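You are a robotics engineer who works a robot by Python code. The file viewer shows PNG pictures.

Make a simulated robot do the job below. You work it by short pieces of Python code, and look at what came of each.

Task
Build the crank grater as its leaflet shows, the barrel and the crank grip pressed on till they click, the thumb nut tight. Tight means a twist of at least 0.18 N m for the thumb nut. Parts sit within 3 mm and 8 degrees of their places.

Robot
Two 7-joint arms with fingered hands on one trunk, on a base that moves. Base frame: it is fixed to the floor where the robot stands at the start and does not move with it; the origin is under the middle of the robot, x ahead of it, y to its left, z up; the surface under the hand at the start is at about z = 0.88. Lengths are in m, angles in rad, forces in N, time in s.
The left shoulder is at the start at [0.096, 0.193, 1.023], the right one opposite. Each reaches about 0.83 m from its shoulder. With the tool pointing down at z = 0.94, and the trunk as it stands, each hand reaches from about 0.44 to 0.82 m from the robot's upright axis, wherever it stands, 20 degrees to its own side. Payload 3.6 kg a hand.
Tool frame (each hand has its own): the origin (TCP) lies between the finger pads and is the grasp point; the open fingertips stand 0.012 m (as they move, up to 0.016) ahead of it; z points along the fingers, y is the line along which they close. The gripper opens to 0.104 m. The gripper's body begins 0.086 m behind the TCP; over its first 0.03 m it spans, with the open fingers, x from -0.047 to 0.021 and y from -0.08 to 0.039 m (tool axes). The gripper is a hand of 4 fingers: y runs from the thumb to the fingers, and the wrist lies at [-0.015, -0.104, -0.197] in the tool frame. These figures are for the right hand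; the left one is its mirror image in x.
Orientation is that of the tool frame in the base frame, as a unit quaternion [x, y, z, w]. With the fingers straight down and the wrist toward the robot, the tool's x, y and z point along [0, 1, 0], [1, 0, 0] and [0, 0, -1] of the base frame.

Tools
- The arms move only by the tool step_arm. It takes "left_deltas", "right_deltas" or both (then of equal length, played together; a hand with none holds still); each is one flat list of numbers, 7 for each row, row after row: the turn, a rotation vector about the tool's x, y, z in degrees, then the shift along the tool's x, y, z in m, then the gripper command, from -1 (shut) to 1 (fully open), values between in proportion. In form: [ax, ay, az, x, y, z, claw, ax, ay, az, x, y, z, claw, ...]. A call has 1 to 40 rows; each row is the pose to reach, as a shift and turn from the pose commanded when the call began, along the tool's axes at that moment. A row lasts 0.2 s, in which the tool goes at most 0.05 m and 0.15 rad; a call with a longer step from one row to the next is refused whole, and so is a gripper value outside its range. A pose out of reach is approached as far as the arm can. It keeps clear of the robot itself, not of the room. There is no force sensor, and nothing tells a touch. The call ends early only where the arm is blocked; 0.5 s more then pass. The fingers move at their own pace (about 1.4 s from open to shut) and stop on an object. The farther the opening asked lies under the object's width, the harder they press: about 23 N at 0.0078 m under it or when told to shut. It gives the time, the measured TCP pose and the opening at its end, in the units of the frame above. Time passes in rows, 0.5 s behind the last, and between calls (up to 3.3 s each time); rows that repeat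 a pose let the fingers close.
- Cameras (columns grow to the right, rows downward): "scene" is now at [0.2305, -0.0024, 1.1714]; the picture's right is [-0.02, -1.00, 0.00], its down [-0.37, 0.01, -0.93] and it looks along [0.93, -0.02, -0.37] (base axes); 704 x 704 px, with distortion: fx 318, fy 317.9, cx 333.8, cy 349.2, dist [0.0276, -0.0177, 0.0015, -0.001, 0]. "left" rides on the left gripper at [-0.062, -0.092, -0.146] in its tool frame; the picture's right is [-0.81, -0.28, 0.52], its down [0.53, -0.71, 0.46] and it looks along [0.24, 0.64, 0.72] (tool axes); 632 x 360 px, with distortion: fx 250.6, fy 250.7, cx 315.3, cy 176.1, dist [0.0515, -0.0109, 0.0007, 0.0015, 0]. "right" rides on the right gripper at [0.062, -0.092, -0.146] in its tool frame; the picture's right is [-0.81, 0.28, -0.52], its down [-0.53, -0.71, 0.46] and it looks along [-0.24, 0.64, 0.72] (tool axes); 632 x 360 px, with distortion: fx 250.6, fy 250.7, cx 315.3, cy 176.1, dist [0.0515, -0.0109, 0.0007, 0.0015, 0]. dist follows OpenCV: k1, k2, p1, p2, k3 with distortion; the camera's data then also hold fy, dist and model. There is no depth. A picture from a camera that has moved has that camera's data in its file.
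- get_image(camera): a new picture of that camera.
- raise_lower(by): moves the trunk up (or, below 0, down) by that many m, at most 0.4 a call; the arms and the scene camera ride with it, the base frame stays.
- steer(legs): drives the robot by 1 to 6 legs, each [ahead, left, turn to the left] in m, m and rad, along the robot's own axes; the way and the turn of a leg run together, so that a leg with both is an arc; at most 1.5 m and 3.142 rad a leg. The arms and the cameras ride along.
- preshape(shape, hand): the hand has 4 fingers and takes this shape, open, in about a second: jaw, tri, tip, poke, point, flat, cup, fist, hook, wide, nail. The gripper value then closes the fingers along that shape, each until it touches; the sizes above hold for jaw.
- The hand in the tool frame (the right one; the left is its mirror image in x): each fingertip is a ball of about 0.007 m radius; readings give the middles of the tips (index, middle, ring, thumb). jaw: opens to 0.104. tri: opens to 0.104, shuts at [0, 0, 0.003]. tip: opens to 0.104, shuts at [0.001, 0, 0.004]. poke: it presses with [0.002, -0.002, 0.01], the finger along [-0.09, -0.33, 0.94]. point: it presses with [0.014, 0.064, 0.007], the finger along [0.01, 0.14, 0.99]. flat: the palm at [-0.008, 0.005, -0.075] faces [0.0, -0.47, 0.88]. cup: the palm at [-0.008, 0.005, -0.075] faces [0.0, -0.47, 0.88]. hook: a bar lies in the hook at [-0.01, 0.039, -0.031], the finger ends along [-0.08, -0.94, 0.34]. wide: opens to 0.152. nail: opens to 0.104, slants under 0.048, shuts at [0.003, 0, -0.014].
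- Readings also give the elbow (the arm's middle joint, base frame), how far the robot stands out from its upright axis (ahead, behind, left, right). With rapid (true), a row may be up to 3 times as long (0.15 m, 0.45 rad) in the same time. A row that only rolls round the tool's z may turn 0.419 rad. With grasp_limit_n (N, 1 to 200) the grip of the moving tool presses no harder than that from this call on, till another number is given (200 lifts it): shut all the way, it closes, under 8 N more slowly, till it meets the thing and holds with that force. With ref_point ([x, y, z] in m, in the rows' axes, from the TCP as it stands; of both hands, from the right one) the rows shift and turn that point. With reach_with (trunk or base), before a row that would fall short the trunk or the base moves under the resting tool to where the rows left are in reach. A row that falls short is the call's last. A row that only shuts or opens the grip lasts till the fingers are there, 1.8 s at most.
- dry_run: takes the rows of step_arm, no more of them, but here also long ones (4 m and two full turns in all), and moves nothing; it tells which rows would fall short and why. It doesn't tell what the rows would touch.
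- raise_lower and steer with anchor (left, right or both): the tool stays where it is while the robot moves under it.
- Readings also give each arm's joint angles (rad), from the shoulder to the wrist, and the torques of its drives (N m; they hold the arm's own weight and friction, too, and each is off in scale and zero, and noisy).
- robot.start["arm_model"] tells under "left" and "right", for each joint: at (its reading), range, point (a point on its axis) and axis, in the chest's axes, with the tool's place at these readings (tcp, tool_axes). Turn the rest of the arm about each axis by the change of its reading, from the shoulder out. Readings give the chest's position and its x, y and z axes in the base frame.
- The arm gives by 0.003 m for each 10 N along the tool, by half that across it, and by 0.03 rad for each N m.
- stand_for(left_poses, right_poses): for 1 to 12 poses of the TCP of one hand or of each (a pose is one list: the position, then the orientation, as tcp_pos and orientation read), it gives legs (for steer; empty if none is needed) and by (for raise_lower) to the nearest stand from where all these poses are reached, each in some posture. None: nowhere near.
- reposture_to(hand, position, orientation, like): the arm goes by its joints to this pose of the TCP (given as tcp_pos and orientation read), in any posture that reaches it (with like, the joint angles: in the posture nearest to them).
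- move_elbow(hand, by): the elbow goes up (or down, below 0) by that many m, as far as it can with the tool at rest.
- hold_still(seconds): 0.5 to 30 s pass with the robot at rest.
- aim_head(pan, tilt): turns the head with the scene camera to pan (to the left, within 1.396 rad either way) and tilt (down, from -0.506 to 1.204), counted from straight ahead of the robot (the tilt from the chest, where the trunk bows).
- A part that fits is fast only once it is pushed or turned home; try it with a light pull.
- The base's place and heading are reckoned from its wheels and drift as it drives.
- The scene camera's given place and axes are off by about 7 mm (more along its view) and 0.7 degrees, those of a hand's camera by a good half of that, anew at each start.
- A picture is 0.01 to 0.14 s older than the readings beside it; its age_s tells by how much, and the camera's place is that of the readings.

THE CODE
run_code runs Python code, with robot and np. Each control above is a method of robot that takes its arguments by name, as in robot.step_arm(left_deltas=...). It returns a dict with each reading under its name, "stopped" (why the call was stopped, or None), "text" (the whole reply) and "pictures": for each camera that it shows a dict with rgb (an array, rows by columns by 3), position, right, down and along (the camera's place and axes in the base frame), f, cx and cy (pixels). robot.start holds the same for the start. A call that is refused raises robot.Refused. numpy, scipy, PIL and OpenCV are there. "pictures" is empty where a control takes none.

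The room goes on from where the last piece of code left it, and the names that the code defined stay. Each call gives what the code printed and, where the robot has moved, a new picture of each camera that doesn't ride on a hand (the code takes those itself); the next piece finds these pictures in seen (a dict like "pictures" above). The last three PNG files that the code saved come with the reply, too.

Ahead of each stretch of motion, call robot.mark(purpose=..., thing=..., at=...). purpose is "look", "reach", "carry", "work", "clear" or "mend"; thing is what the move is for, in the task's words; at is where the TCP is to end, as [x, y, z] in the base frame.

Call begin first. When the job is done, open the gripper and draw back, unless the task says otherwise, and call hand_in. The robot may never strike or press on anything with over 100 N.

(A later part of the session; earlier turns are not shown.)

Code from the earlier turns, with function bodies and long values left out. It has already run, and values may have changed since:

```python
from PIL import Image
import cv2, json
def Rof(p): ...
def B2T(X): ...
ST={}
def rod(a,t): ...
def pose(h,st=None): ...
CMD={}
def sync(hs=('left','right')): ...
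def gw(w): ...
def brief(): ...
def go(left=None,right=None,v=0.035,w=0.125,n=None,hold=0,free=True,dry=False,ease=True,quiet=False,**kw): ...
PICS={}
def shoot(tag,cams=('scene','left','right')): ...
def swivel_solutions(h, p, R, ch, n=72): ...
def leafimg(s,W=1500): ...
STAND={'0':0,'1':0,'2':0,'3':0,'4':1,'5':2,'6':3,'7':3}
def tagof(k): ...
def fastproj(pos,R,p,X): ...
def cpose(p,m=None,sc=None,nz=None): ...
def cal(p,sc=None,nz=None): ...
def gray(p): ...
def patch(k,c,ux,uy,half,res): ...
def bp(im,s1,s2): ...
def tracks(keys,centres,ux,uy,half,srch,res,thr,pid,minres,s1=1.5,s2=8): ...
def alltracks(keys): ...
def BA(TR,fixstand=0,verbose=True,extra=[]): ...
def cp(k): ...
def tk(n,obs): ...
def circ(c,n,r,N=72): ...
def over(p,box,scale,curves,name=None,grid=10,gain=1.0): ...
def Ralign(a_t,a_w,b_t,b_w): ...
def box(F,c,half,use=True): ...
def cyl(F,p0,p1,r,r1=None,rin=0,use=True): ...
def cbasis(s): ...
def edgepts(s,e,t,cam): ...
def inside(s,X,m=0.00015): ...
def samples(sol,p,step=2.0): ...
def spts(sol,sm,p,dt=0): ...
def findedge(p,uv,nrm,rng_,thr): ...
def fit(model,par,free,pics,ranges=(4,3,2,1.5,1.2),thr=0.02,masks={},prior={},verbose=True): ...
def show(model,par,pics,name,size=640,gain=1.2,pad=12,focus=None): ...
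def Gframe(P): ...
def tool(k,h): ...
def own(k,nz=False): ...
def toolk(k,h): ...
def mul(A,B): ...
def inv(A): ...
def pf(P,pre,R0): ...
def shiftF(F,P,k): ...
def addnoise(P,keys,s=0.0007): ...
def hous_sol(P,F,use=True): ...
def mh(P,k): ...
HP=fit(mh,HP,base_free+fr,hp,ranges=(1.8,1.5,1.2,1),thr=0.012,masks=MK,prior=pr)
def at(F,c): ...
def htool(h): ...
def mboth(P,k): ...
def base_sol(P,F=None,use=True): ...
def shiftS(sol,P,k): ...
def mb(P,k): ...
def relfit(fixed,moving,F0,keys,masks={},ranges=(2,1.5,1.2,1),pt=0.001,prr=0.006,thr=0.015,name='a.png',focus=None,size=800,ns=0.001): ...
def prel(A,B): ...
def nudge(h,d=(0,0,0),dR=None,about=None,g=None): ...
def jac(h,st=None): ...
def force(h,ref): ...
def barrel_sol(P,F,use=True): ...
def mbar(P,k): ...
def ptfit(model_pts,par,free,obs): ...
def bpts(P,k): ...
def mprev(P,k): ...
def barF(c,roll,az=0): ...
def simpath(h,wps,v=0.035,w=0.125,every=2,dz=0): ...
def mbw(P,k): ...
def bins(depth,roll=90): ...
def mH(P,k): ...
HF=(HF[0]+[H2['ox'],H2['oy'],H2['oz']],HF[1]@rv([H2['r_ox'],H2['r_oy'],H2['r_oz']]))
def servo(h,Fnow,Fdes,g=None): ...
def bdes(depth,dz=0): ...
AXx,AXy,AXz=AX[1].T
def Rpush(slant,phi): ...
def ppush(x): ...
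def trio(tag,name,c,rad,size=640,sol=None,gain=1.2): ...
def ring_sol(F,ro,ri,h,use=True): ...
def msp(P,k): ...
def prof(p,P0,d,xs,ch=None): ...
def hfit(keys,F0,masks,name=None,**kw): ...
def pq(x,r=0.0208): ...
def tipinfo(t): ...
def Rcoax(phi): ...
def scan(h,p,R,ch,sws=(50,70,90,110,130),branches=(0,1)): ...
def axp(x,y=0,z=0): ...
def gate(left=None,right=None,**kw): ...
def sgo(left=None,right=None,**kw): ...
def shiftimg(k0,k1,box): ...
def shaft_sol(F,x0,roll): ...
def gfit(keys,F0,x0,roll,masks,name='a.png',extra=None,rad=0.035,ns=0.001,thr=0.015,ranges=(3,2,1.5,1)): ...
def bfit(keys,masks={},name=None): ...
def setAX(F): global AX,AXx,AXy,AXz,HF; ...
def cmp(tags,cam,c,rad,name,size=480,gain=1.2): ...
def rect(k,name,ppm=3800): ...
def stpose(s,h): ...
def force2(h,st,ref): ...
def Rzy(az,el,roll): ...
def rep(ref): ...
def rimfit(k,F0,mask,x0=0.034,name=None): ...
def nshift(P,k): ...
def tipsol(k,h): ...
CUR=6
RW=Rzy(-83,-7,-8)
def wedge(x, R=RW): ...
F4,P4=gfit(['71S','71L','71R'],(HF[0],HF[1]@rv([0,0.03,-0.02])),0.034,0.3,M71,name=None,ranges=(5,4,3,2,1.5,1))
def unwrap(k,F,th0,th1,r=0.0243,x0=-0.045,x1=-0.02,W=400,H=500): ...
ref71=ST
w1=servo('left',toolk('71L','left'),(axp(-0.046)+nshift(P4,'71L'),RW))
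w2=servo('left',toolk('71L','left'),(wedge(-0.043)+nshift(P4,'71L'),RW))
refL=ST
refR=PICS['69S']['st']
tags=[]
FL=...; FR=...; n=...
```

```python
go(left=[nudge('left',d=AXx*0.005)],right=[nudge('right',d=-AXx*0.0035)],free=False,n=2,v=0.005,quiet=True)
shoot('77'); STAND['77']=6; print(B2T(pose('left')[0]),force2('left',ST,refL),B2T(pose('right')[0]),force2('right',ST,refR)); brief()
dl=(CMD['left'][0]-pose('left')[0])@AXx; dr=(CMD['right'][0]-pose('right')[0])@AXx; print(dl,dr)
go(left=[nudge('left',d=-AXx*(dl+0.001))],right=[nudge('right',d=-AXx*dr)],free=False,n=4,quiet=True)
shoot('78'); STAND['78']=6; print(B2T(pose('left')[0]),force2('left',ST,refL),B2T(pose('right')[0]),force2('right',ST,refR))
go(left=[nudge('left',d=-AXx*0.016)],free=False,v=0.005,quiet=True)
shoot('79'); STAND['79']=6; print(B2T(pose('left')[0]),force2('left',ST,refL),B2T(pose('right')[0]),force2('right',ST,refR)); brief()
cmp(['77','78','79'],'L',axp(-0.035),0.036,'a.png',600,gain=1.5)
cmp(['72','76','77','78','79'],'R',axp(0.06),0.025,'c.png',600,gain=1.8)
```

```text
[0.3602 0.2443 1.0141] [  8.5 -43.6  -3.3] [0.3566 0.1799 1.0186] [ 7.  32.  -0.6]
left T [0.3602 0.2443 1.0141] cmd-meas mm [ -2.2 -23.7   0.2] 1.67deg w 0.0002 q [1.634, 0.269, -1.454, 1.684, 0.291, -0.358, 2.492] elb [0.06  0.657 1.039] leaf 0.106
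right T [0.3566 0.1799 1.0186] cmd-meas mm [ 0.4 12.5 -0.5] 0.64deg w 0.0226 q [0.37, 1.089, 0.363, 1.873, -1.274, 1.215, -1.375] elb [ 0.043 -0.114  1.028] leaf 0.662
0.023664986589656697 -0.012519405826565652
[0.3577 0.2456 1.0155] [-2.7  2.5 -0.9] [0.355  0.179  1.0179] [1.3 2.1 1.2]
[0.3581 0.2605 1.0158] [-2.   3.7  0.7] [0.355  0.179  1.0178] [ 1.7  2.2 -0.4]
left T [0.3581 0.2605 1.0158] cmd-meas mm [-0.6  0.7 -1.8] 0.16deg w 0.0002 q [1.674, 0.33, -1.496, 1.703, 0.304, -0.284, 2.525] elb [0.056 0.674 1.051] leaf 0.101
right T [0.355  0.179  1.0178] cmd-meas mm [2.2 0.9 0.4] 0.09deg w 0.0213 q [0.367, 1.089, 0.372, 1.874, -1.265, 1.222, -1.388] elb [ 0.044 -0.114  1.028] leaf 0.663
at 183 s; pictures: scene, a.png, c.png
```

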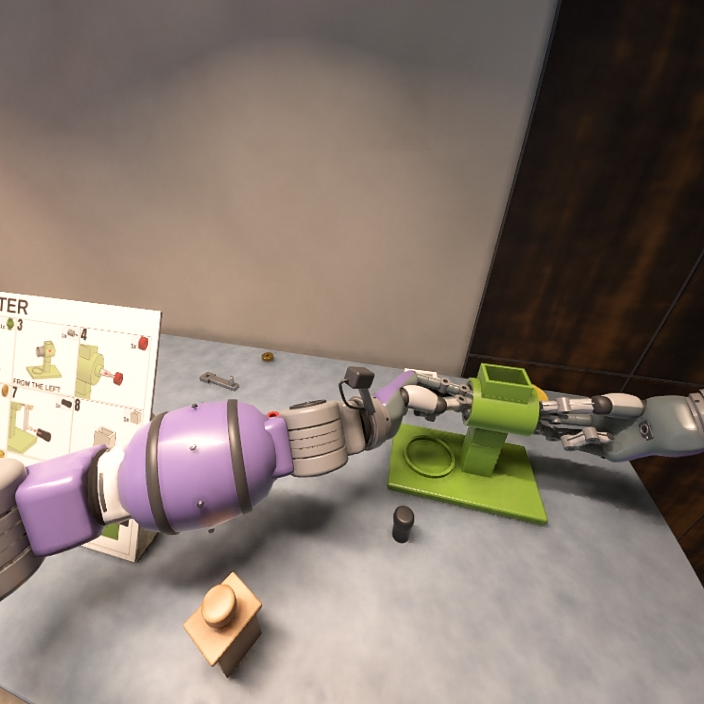

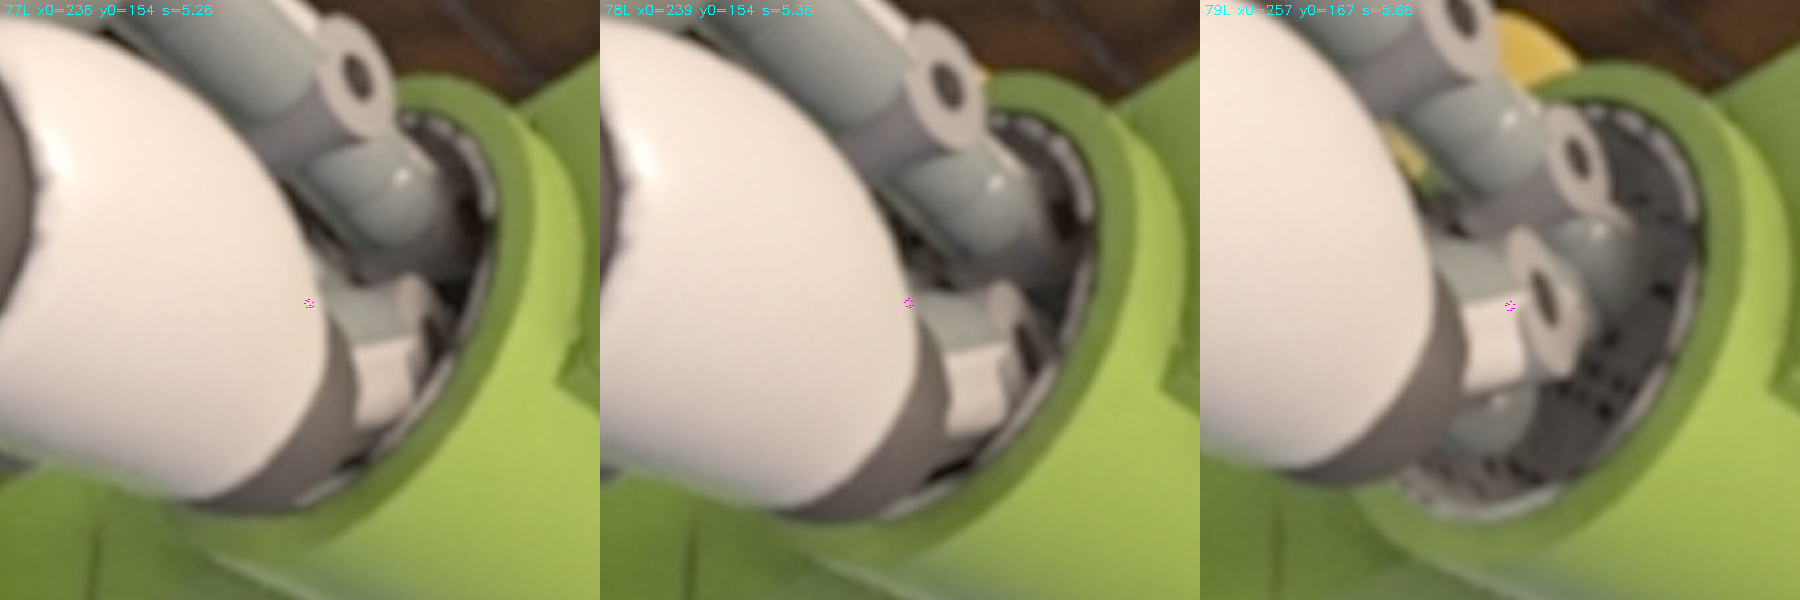

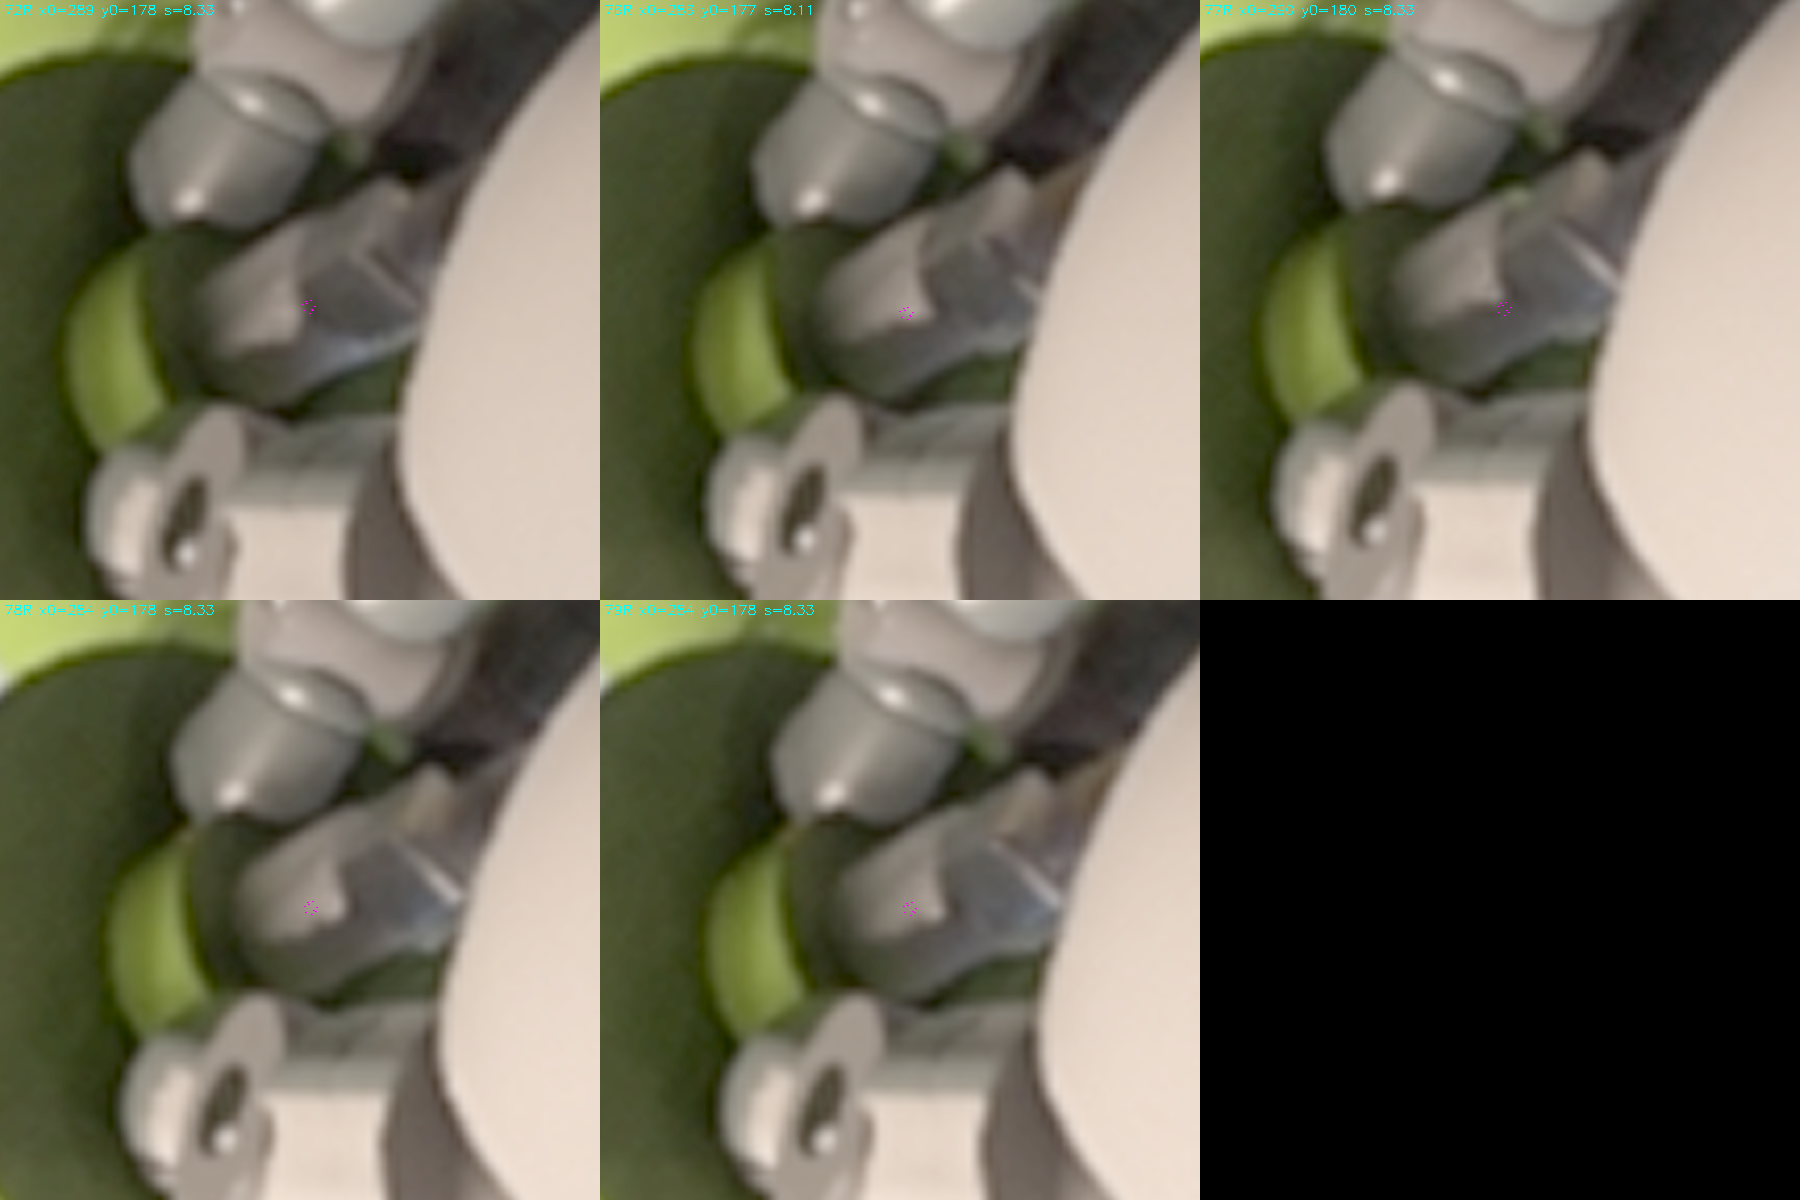

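```python
robot.mark(purpose='work',thing='barrel (light check of the click)',at=[float(x) for x in axp(0.068)])
p,R=CMD['right']
go(right=[(p+AXx*0.001,R,gw(0.034),0.0005),(p+AXx*0.012,R,gw(0.032),0.006),(p+AXx*0.0195-AXy*0.001,R,gw(0.02),0.004)],free=False,quiet=True,grasp_limit_n=6)
go(right=[nudge('right',g=-1)],free=False,grasp_limit_n=6,hold=1,quiet=True); print(ST['right_fingertips'],B2T(pose('right')[0]))
shoot('80'); STAND['80']=6; ref=ST
go(right=[nudge('right',d=-AXx*0.003)],free=False,n=2,quiet=True); print(ST['right_fingertips'],B2T(pose('right')[0]),force2('right',ST,ref))
shoot('81'); STAND['81']=6
cmp(['79','80','81'],'L',axp(-0.035),0.036,'a.png',640,gain=1.5)
cmp(['79','80','81'],'S',axp(0.01),0.075,'b.png',640)
```

```text
[[0.0086, 0.0112, 0.0044], [-0.0091, 0.0074, 0.0029], [-0.0253, -0.0077, -0.0578], [-0.0002, -0.0071, 0.0029]] [0.3568 0.1588 1.0198]
[[0.0084, 0.0097, 0.0041], [-0.0091, 0.0074, 0.0029], [-0.0246, -0.0057, -0.0638], [0.0005, -0.0069, 0.0022]] [0.3548 0.163  1.0197] [0.2 0.1 0.4]
at 187 s; pictures: scene, a.png, b.png
```

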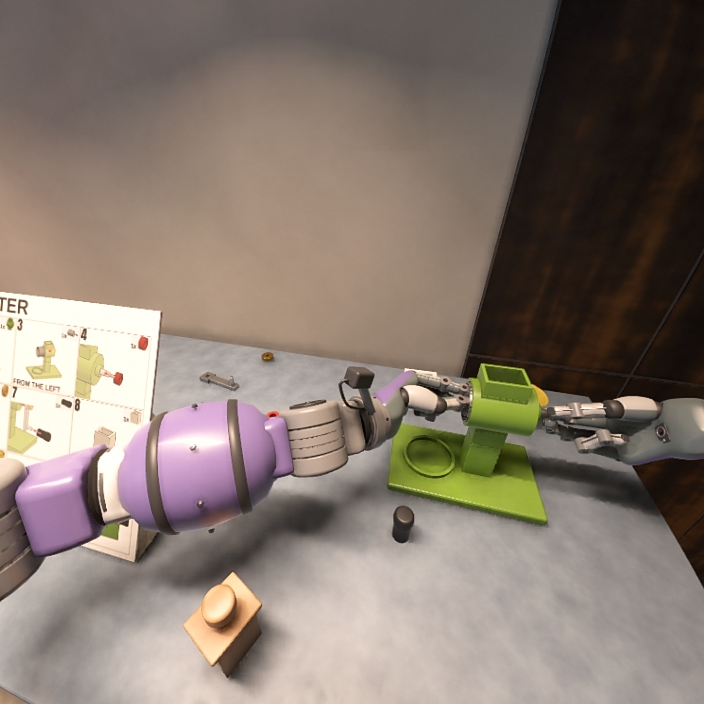

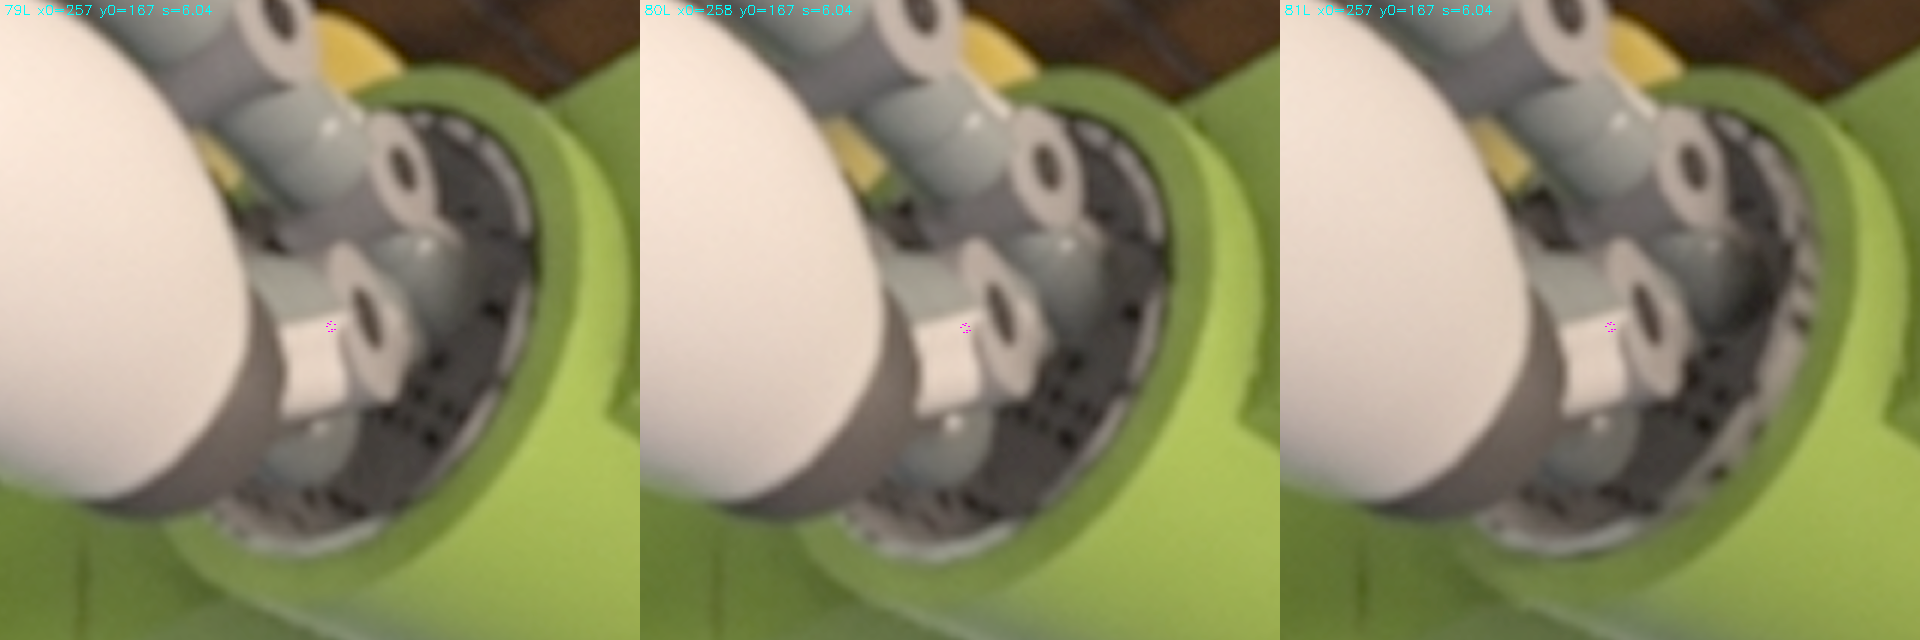

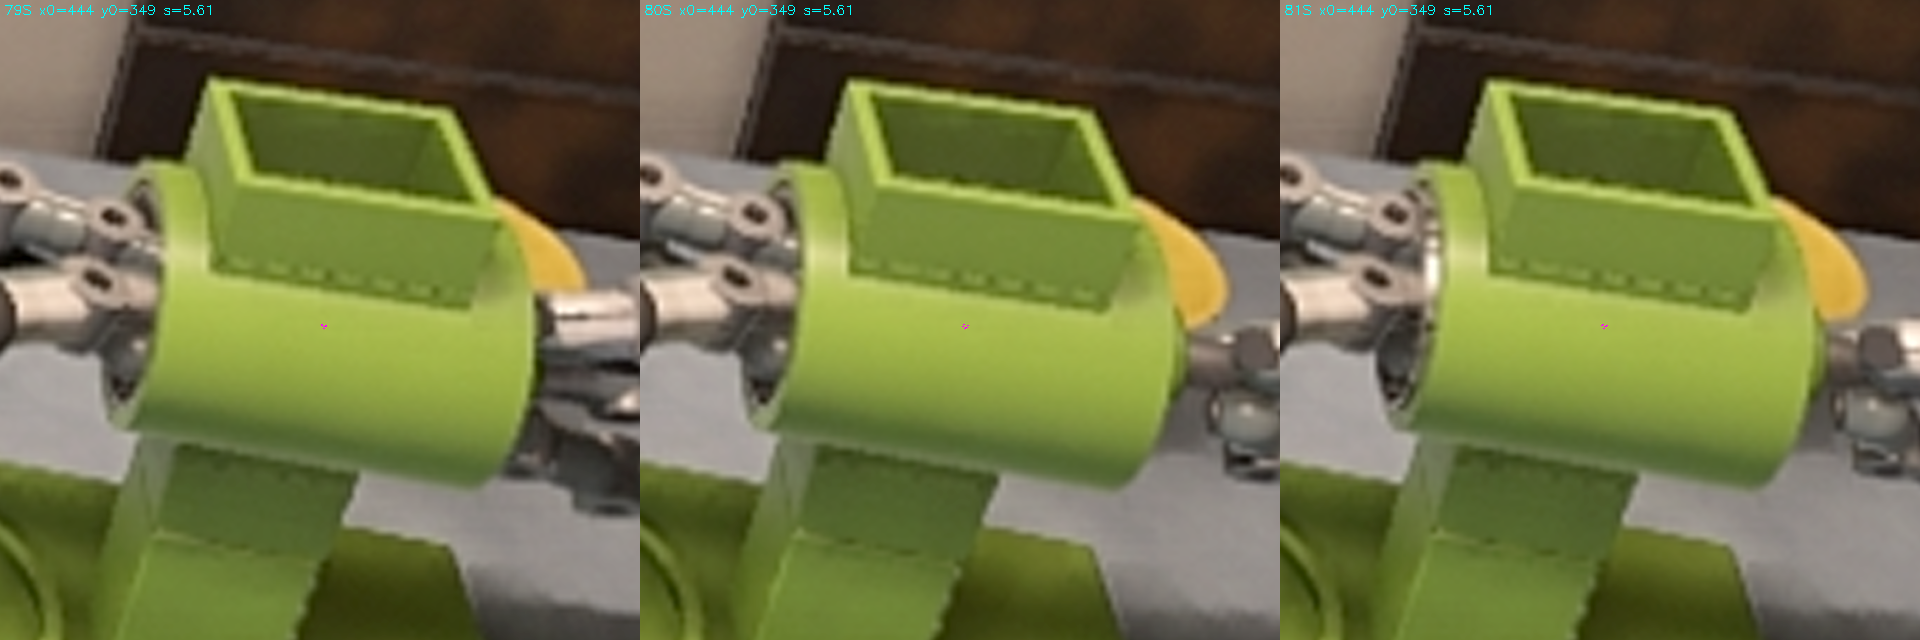

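```python
prev=None
for t in range(16,43):
    s=PICS[str(t)+'S']['st']
    print(t,s.get('time'),'R',B2T(np.array(s['right_tcp_pos'])),s['right_grip_width'],force2('right',s,prev) if prev else '','| L',B2T(np.array(s['left_tcp_pos'])),s['left_grip_width'],force2('left',s,prev) if prev else ''); prev=s
CURs=CUR
cmp([str(t) for t in range(18,30)],'S',axp(0,0,-0.04),0.09,'a.png',500)
cmp([str(t) for t in range(30,42)],'S',axp(-0.02),0.11,'b.png',500)
```

```text
16 49.9 R [-0.0286  0.6627  1.2114] 0.0325  | L [0.3005 0.9902 1.2493] 0.0408 
17 58.3 R [0.2631 0.076  1.2105] 0.0323 [ 0.1 -0.2 -0.1] | L [0.3526 0.5327 1.2495] 0.041 [-0.1  0.4  0.3]
18 60.7 R [0.3599 0.2405 1.0884] 0.0322 [-4.2 -1.7  8.3] | L [0.3526 0.5327 1.2495] 0.041 [ 0.3  0.1 -0.3]
19 62.3 R [0.3569 0.2388 1.0726] 0.0324 [ 1.2  0.3 -4.8] | L [0.3524 0.5328 1.2495] 0.041 [ 0.5  0.2 -0.2]
20 63.7 R [0.3577 0.2398 1.059 ] 0.0327 [-0.4 -1.1 -7.1] | L [0.3525 0.532  1.249 ] 0.041 [-0.9 -0.2  0.6]
21 64.9 R [0.3572 0.2396 1.0565] 0.0332 [-0.8 -1.1 -5.5] | L [0.3517 0.5314 1.2499] 0.041 [ 0.2  0.3 -0.2]
22 65.4 R [0.3573 0.2396 1.0561] 0.0333 [ 0.6  0.6 -5.4] | L [0.3511 0.5313 1.2503] 0.041 [ 0.7 -0.1 -0.3]
23 66.8 R [0.3573 0.2386 1.0588] 0.0326 [-1.2 -0.1 27.6] | L [0.353  0.5323 1.2491] 0.0412 [-0.8 -0.5  0.4]
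24 70.3 R [0.356  0.1279 1.1028] 0.102 [-3.5  0.8  3.8] | L [0.3526 0.5322 1.2489] 0.0412 [ 0.3  0.5 -0.2]
25 73.8 R [0.3564 0.1282 1.1026] 0.102 [ 1.1  1.  -1.2] | L [0.2359 0.2269 0.9234] 0.0405 [-0.8  3.7  0.7]
26 75.3 R [0.3563 0.1284 1.1026] 0.102 [-0.7 -1.   0.7] | L [0.2289 0.2259 0.9025] 0.0404 [-2.1 -0.6 -1.3]
27 76.7 R [0.3563 0.1283 1.1025] 0.102 [ 0.   0.2 -0.2] | L [0.2274 0.2269 0.9   ] 0.0978 [1.5 0.5 1.5]
28 76.7 R [0.3563 0.1283 1.1025] 0.102 [0. 0. 0.] | L [0.2274 0.2269 0.9   ] 0.0978 [0. 0. 0.]
29 82.8 R [0.3564 0.1282 1.1024] 0.102 [ 0.1  0.2 -0.3] | L [0.2305 0.2568 0.9091] 0.0776 [-1.1 -0.8 -0.5]
30 86.2 R [0.3567 0.1268 1.1023] 0.102 [-0.9 -1.   0.9] | L [0.2274 0.2553 0.9591] 0.0437 [ 0.8 -0.1  1.2]
31 88.8 R [0.3568 0.1268 1.1026] 0.102 [ 1.   1.1 -0.8] | L [0.3519 0.3763 1.0154] 0.0434 [-6.3  1.4  2.5]
32 90.5 R [0.3568 0.1268 1.1025] 0.102 [-1.2 -1.1  0.8] | L [0.355  0.319  1.0208] 0.0434 [ 2.1 -0.9 -0.5]
33 92.1 R [0.3567 0.1268 1.1027] 0.102 [ 0.9  0.7 -0.6] | L [0.3525 0.3029 1.0199] 0.0434 [-1.5  0.3 -0.1]
34 93.6 R [0.3568 0.1269 1.1026] 0.102 [ 0.1  0.1 -0. ] | L [0.3541 0.2831 1.0188] 0.0427 [ 1.7 -1.2  0.7]
35 97.3 R [0.3566 0.1269 1.1027] 0.102 [-0.1 -0.2 -0. ] | L [0.3578 0.3301 1.0169] 0.0604 [ 0.9  3.1 -1.9]
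36 98.6 R [0.3567 0.1268 1.1027] 0.102 [-0.2 -0.2  0.3] | L [0.3561 0.3206 1.0144] 0.0325 [-3.2  1.8  0.4]
37 100.2 R [0.3566 0.1269 1.1027] 0.102 [ 0.3  0.5 -0.4] | L [0.3563 0.3033 1.0158] 0.0304 [-1.6  0.8 -0.1]
38 102.2 R [0.3574 0.2213 1.0179] 0.0891 [ 0.4  0.4 -0.1] | L [0.3558 0.2925 1.0149] 0.0308 [-0.  -0.3 -0. ]
39 104.1 R [0.3572 0.2212 1.0178] 0.0565 [ 0.4 -0.3  1. ] | L [0.3558 0.2924 1.0149] 0.0345 [-0.1  0.6 -0. ]
40 105.3 R [0.3577 0.221  1.0178] 0.0523 [-1.2  0.2 -0.3] | L [0.3563 0.2842 1.0155] 0.0312 [ 1.3 -1.6  0.3]
41 106.2 R [0.3576 0.2212 1.0179] 0.0523 [-0.6  0.3  0.9] | L [0.3556 0.2807 1.0163] 0.0335 [-2.2 -2.  -0.2]
42 107.8 R [0.3576 0.221  1.0178] 0.0521 [ 0.8  0.4 -0.7] | L [0.357  0.274  1.0144] 0.0269 [ 1.4 -0.1  0.5]
at 187 s; pictures: a.png, b.png
```

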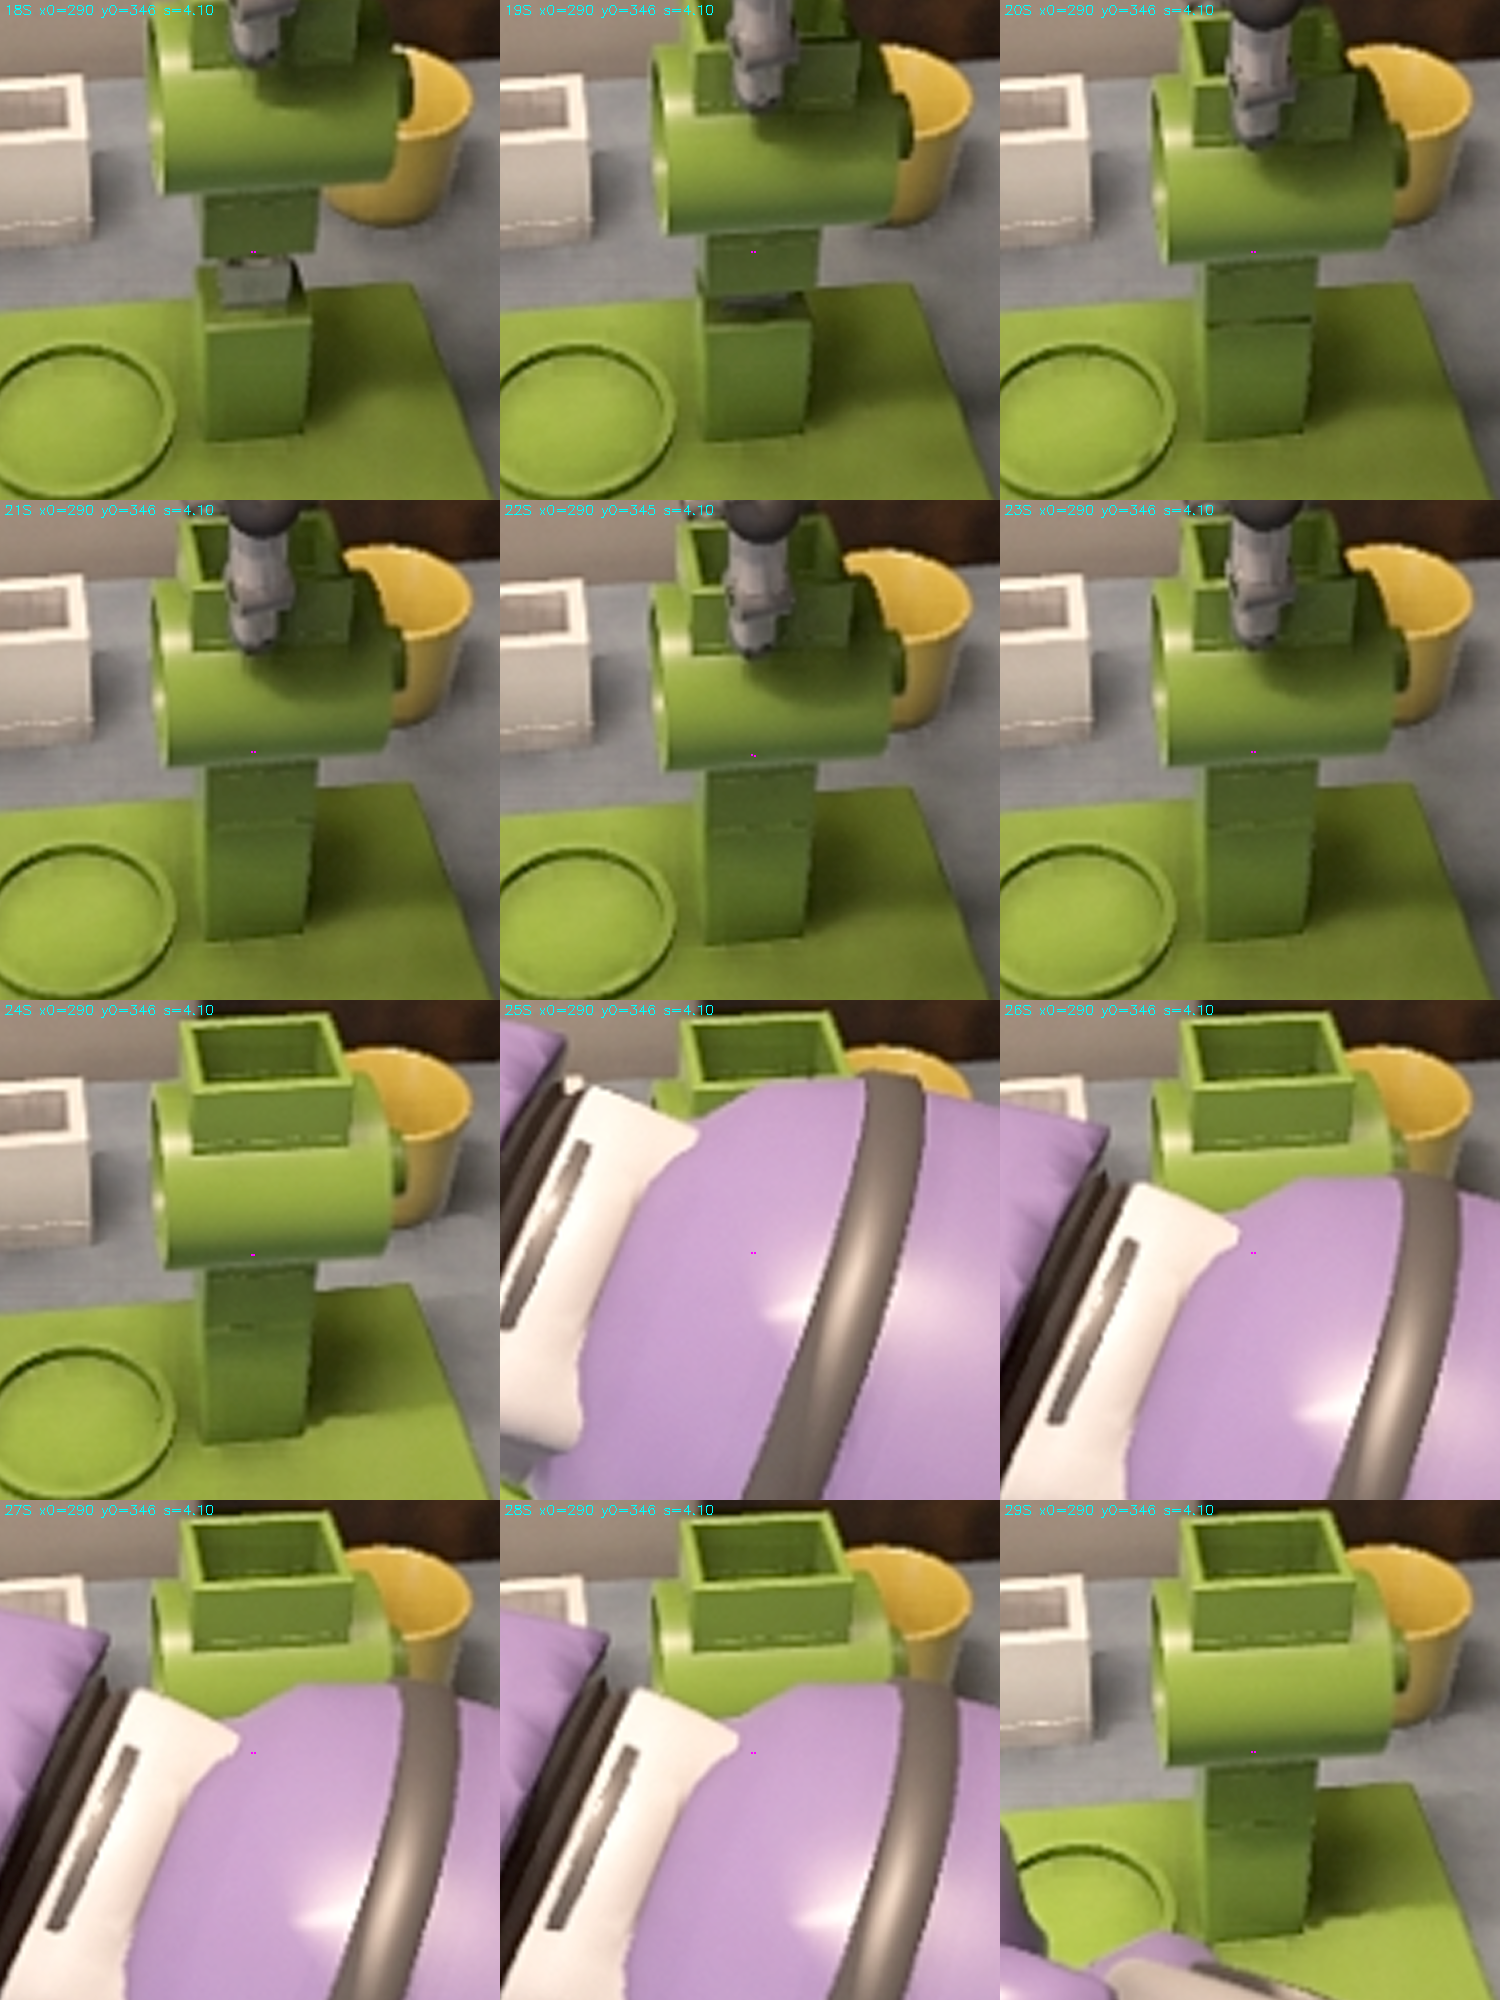

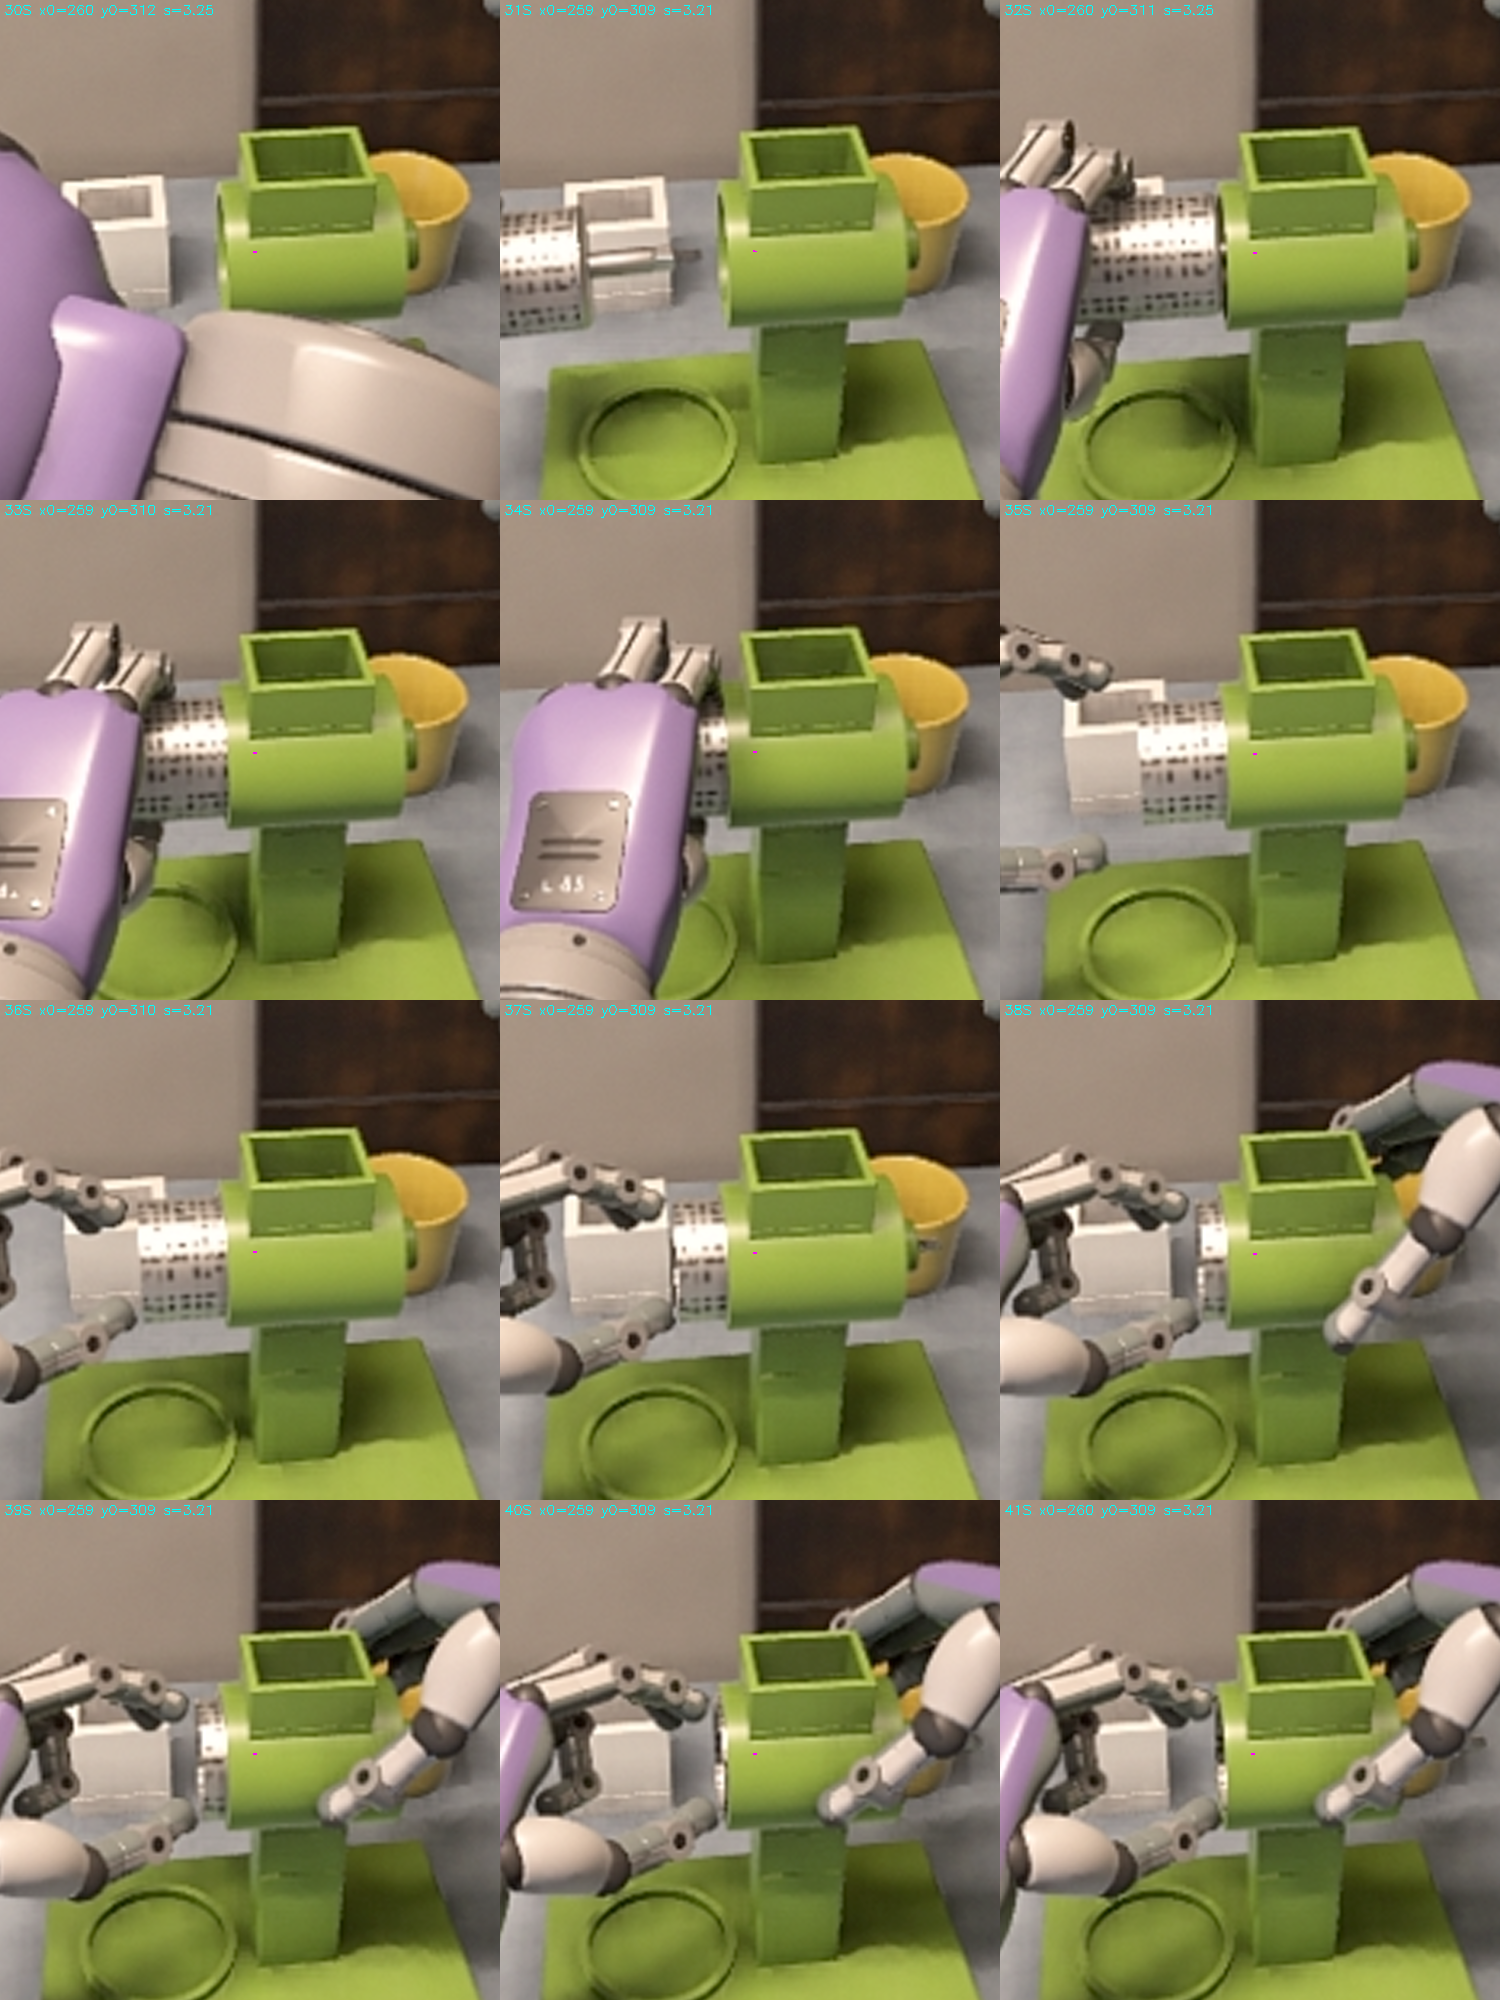

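```python
def endview(k,F,x,half=0.009,N=300,gain=1.4):
    p=own(k); g=np.linspace(-half,half,N)
    # seen from the right: image right = +a (AXy), up = z
    X=F[0]+np.stack(np.broadcast_arrays(np.full((N,N),x),g[None,:],HP['ah']-g[:,None]),-1)@F[1].T
    uv=fastproj(p['position'],Rof(p),p,X.reshape(-1,3))[0].reshape(N,N,2).astype(np.float32)
    im=cv2.remap(p['rgb'],uv[...,0],uv[...,1],cv2.INTER_CUBIC); im=(255*(im/255.)**(1/gain)).astype(np.uint8)
    cv2.putText(im,k,(4,16),0,.5,(0,255,255),1); return im
ks=['51R','52R','53R','54R','62R','67R','68R','69R','70R','71R','72R','77R','78R','79R','80R']
ims=[endview(k,HF,0.0715,0.011,360) for k in ks]
Image.fromarray(np.vstack([np.hstack(ims[i:i+5]) for i in range(0,15,5)])).save('a.png')
```

```text
at 187 s; pictures: a.png
```

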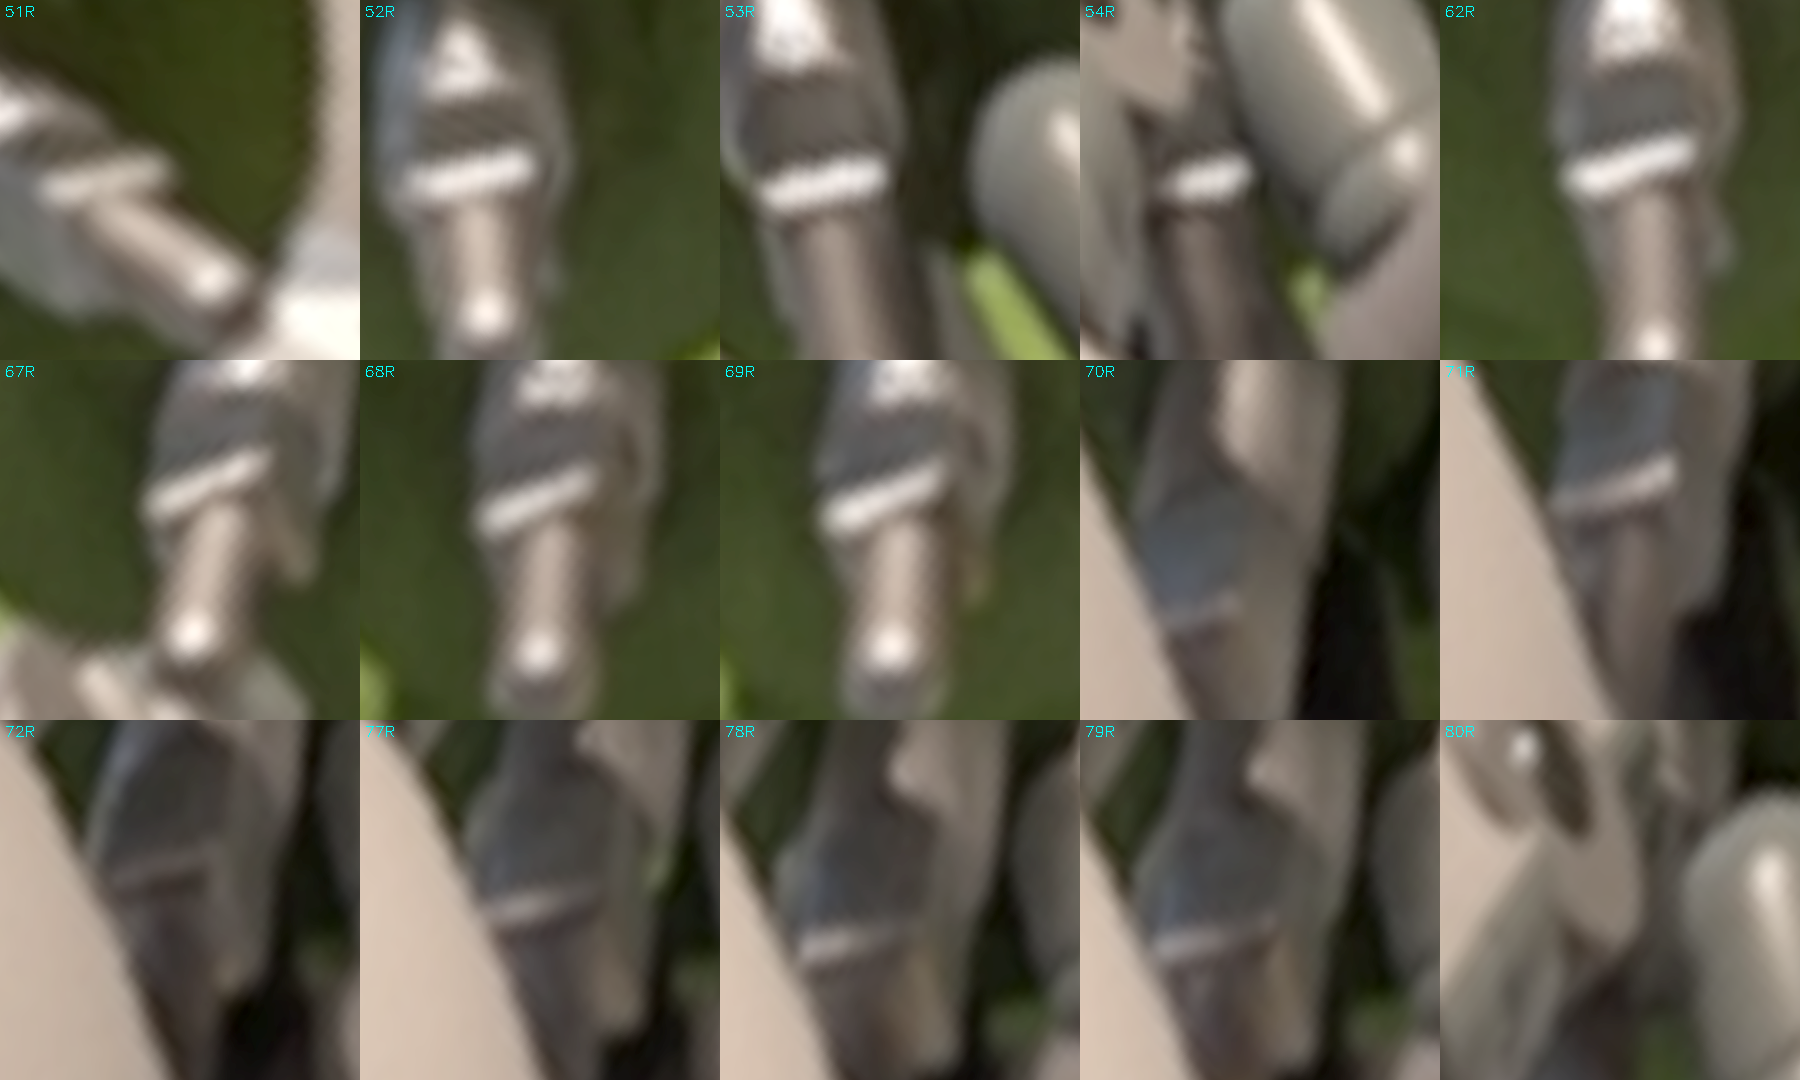

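```python
robot.mark(purpose='mend',thing='barrel (lift it clear and square it up)',at=[float(x) for x in axp(0.064)])
sgo(left=[nudge('left',d=-AXx*0.024)],right=[nudge('right',d=-AXx*0.004,dR=rod(-AXx,np.radians(13)),about=axp(0.065))],free=False,w=0.08,v=0.008,quiet=True)
print(ST['right_fingertips']); brief()
shoot('82'); STAND['82']=6
def unw(k,F,s,r,th0,th1,d0,d1,ppd=6,ppm=16000,gain=1.5):
    # barrel surface, d = distance from its rim, s = how far the barrel stands out
    p=own(k); H=int(abs(th1-th0)*ppd); W=int((d1-d0)*ppm); th=np.radians(np.linspace(th0,th1,H)); xs=-0.035-s+np.linspace(d0,d1,W)
    X=F[0]+np.stack(np.broadcast_arrays(xs[None,:],r*np.cos(th)[:,None],HP['ah']+r*np.sin(th)[:,None]),-1)@F[1].T
    uv=fastproj(p['position'],Rof(p),p,X.reshape(-1,3))[0].reshape(H,W,2).astype(np.float32)
    im=cv2.remap(p['rgb'],uv[...,0],uv[...,1],cv2.INTER_CUBIC); im=(255*(im/255.)**(1/gain)).astype(np.uint8)
    for a in range(int(min(th0,th1)),int(max(th0,th1)),10):
        y=int((a-th0)/(th1-th0)*(H-1)); cv2.line(im,(0,y),(8,y),(0,255,255),1); cv2.putText(im,str(a),(10,y+4),0,.4,(0,255,255),1)
    cv2.putText(im,k,(W-50,16),0,.5,(0,255,255),1); return im
FL_={}
for t in['79','80','81','82']:
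    FL_[t],_=rimfit(t+'L',HF,[[(0,140),(180,100),(262,105),(338,205),(345,232),(320,262),(280,275),(0,360)]])
Image.fromarray(np.hstack([unw(t+'L',FL_[t],s,0.025,20,190,-0.004,0.016) for t,s in[('79',0),('80',0),('81',0.0035),('82',0.0075)]])).save('a.png')
trio('82','b.png',axp(-0.035),0.045)
```

```text
[[0.009, 0.0105, 0.0043], [-0.0093, 0.0073, 0.0036], [-0.0251, -0.0051, -0.065], [-0.0001, -0.0057, 0.0032]]
left T [0.3577 0.2851 1.0148] cmd-meas mm [-0.4  0.2 -1. ] 0.16deg w 0.0002 q [1.693, 0.393, -1.51, 1.723, 0.335, -0.241, 2.513] elb [0.047 0.691 1.058] leaf 0.095
right T [0.3545 0.1646 1.0193] cmd-meas mm [ 1.9  2.8 -0.8] 0.18deg w 0.0008 q [0.431, 1.183, 0.284, 1.77, -1.14, 1.328, -1.283] elb [ 0.058 -0.121  1.053] leaf 0.676
ox=0.99(0.20)  oy=-0.39(0.30)  oz=0.90(0.09)  r_ox=-0.47(0.12)  r_oy=0.24(0.11)  r_oz=-0.92(0.12)  x0=34.00(4.00)
    79L 293 / 454 med 0.18
ox=0.88(0.20)  oy=-0.23(0.30)  oz=0.91(0.09)  r_ox=-0.19(0.13)  r_oy=0.11(0.11)  r_oz=-0.99(0.12)  x0=34.00(4.00)
    80L 301 / 457 med 0.18
ox=0.91(0.20)  oy=-0.45(0.30)  oz=0.84(0.09)  r_ox=-0.25(0.12)  r_oy=0.04(0.12)  r_oz=-1.06(0.12)  x0=34.00(4.00)
    81L 299 / 457 med 0.20
ox=0.60(0.23)  oy=0.14(0.35)  oz=1.12(0.10)  r_ox=0.09(0.14)  r_oy=0.25(0.12)  r_oz=-0.90(0.12)  x0=34.00(4.00)
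    82L 342 / 437 med 0.28
at 189 s; pictures: scene, a.png, b.png
```

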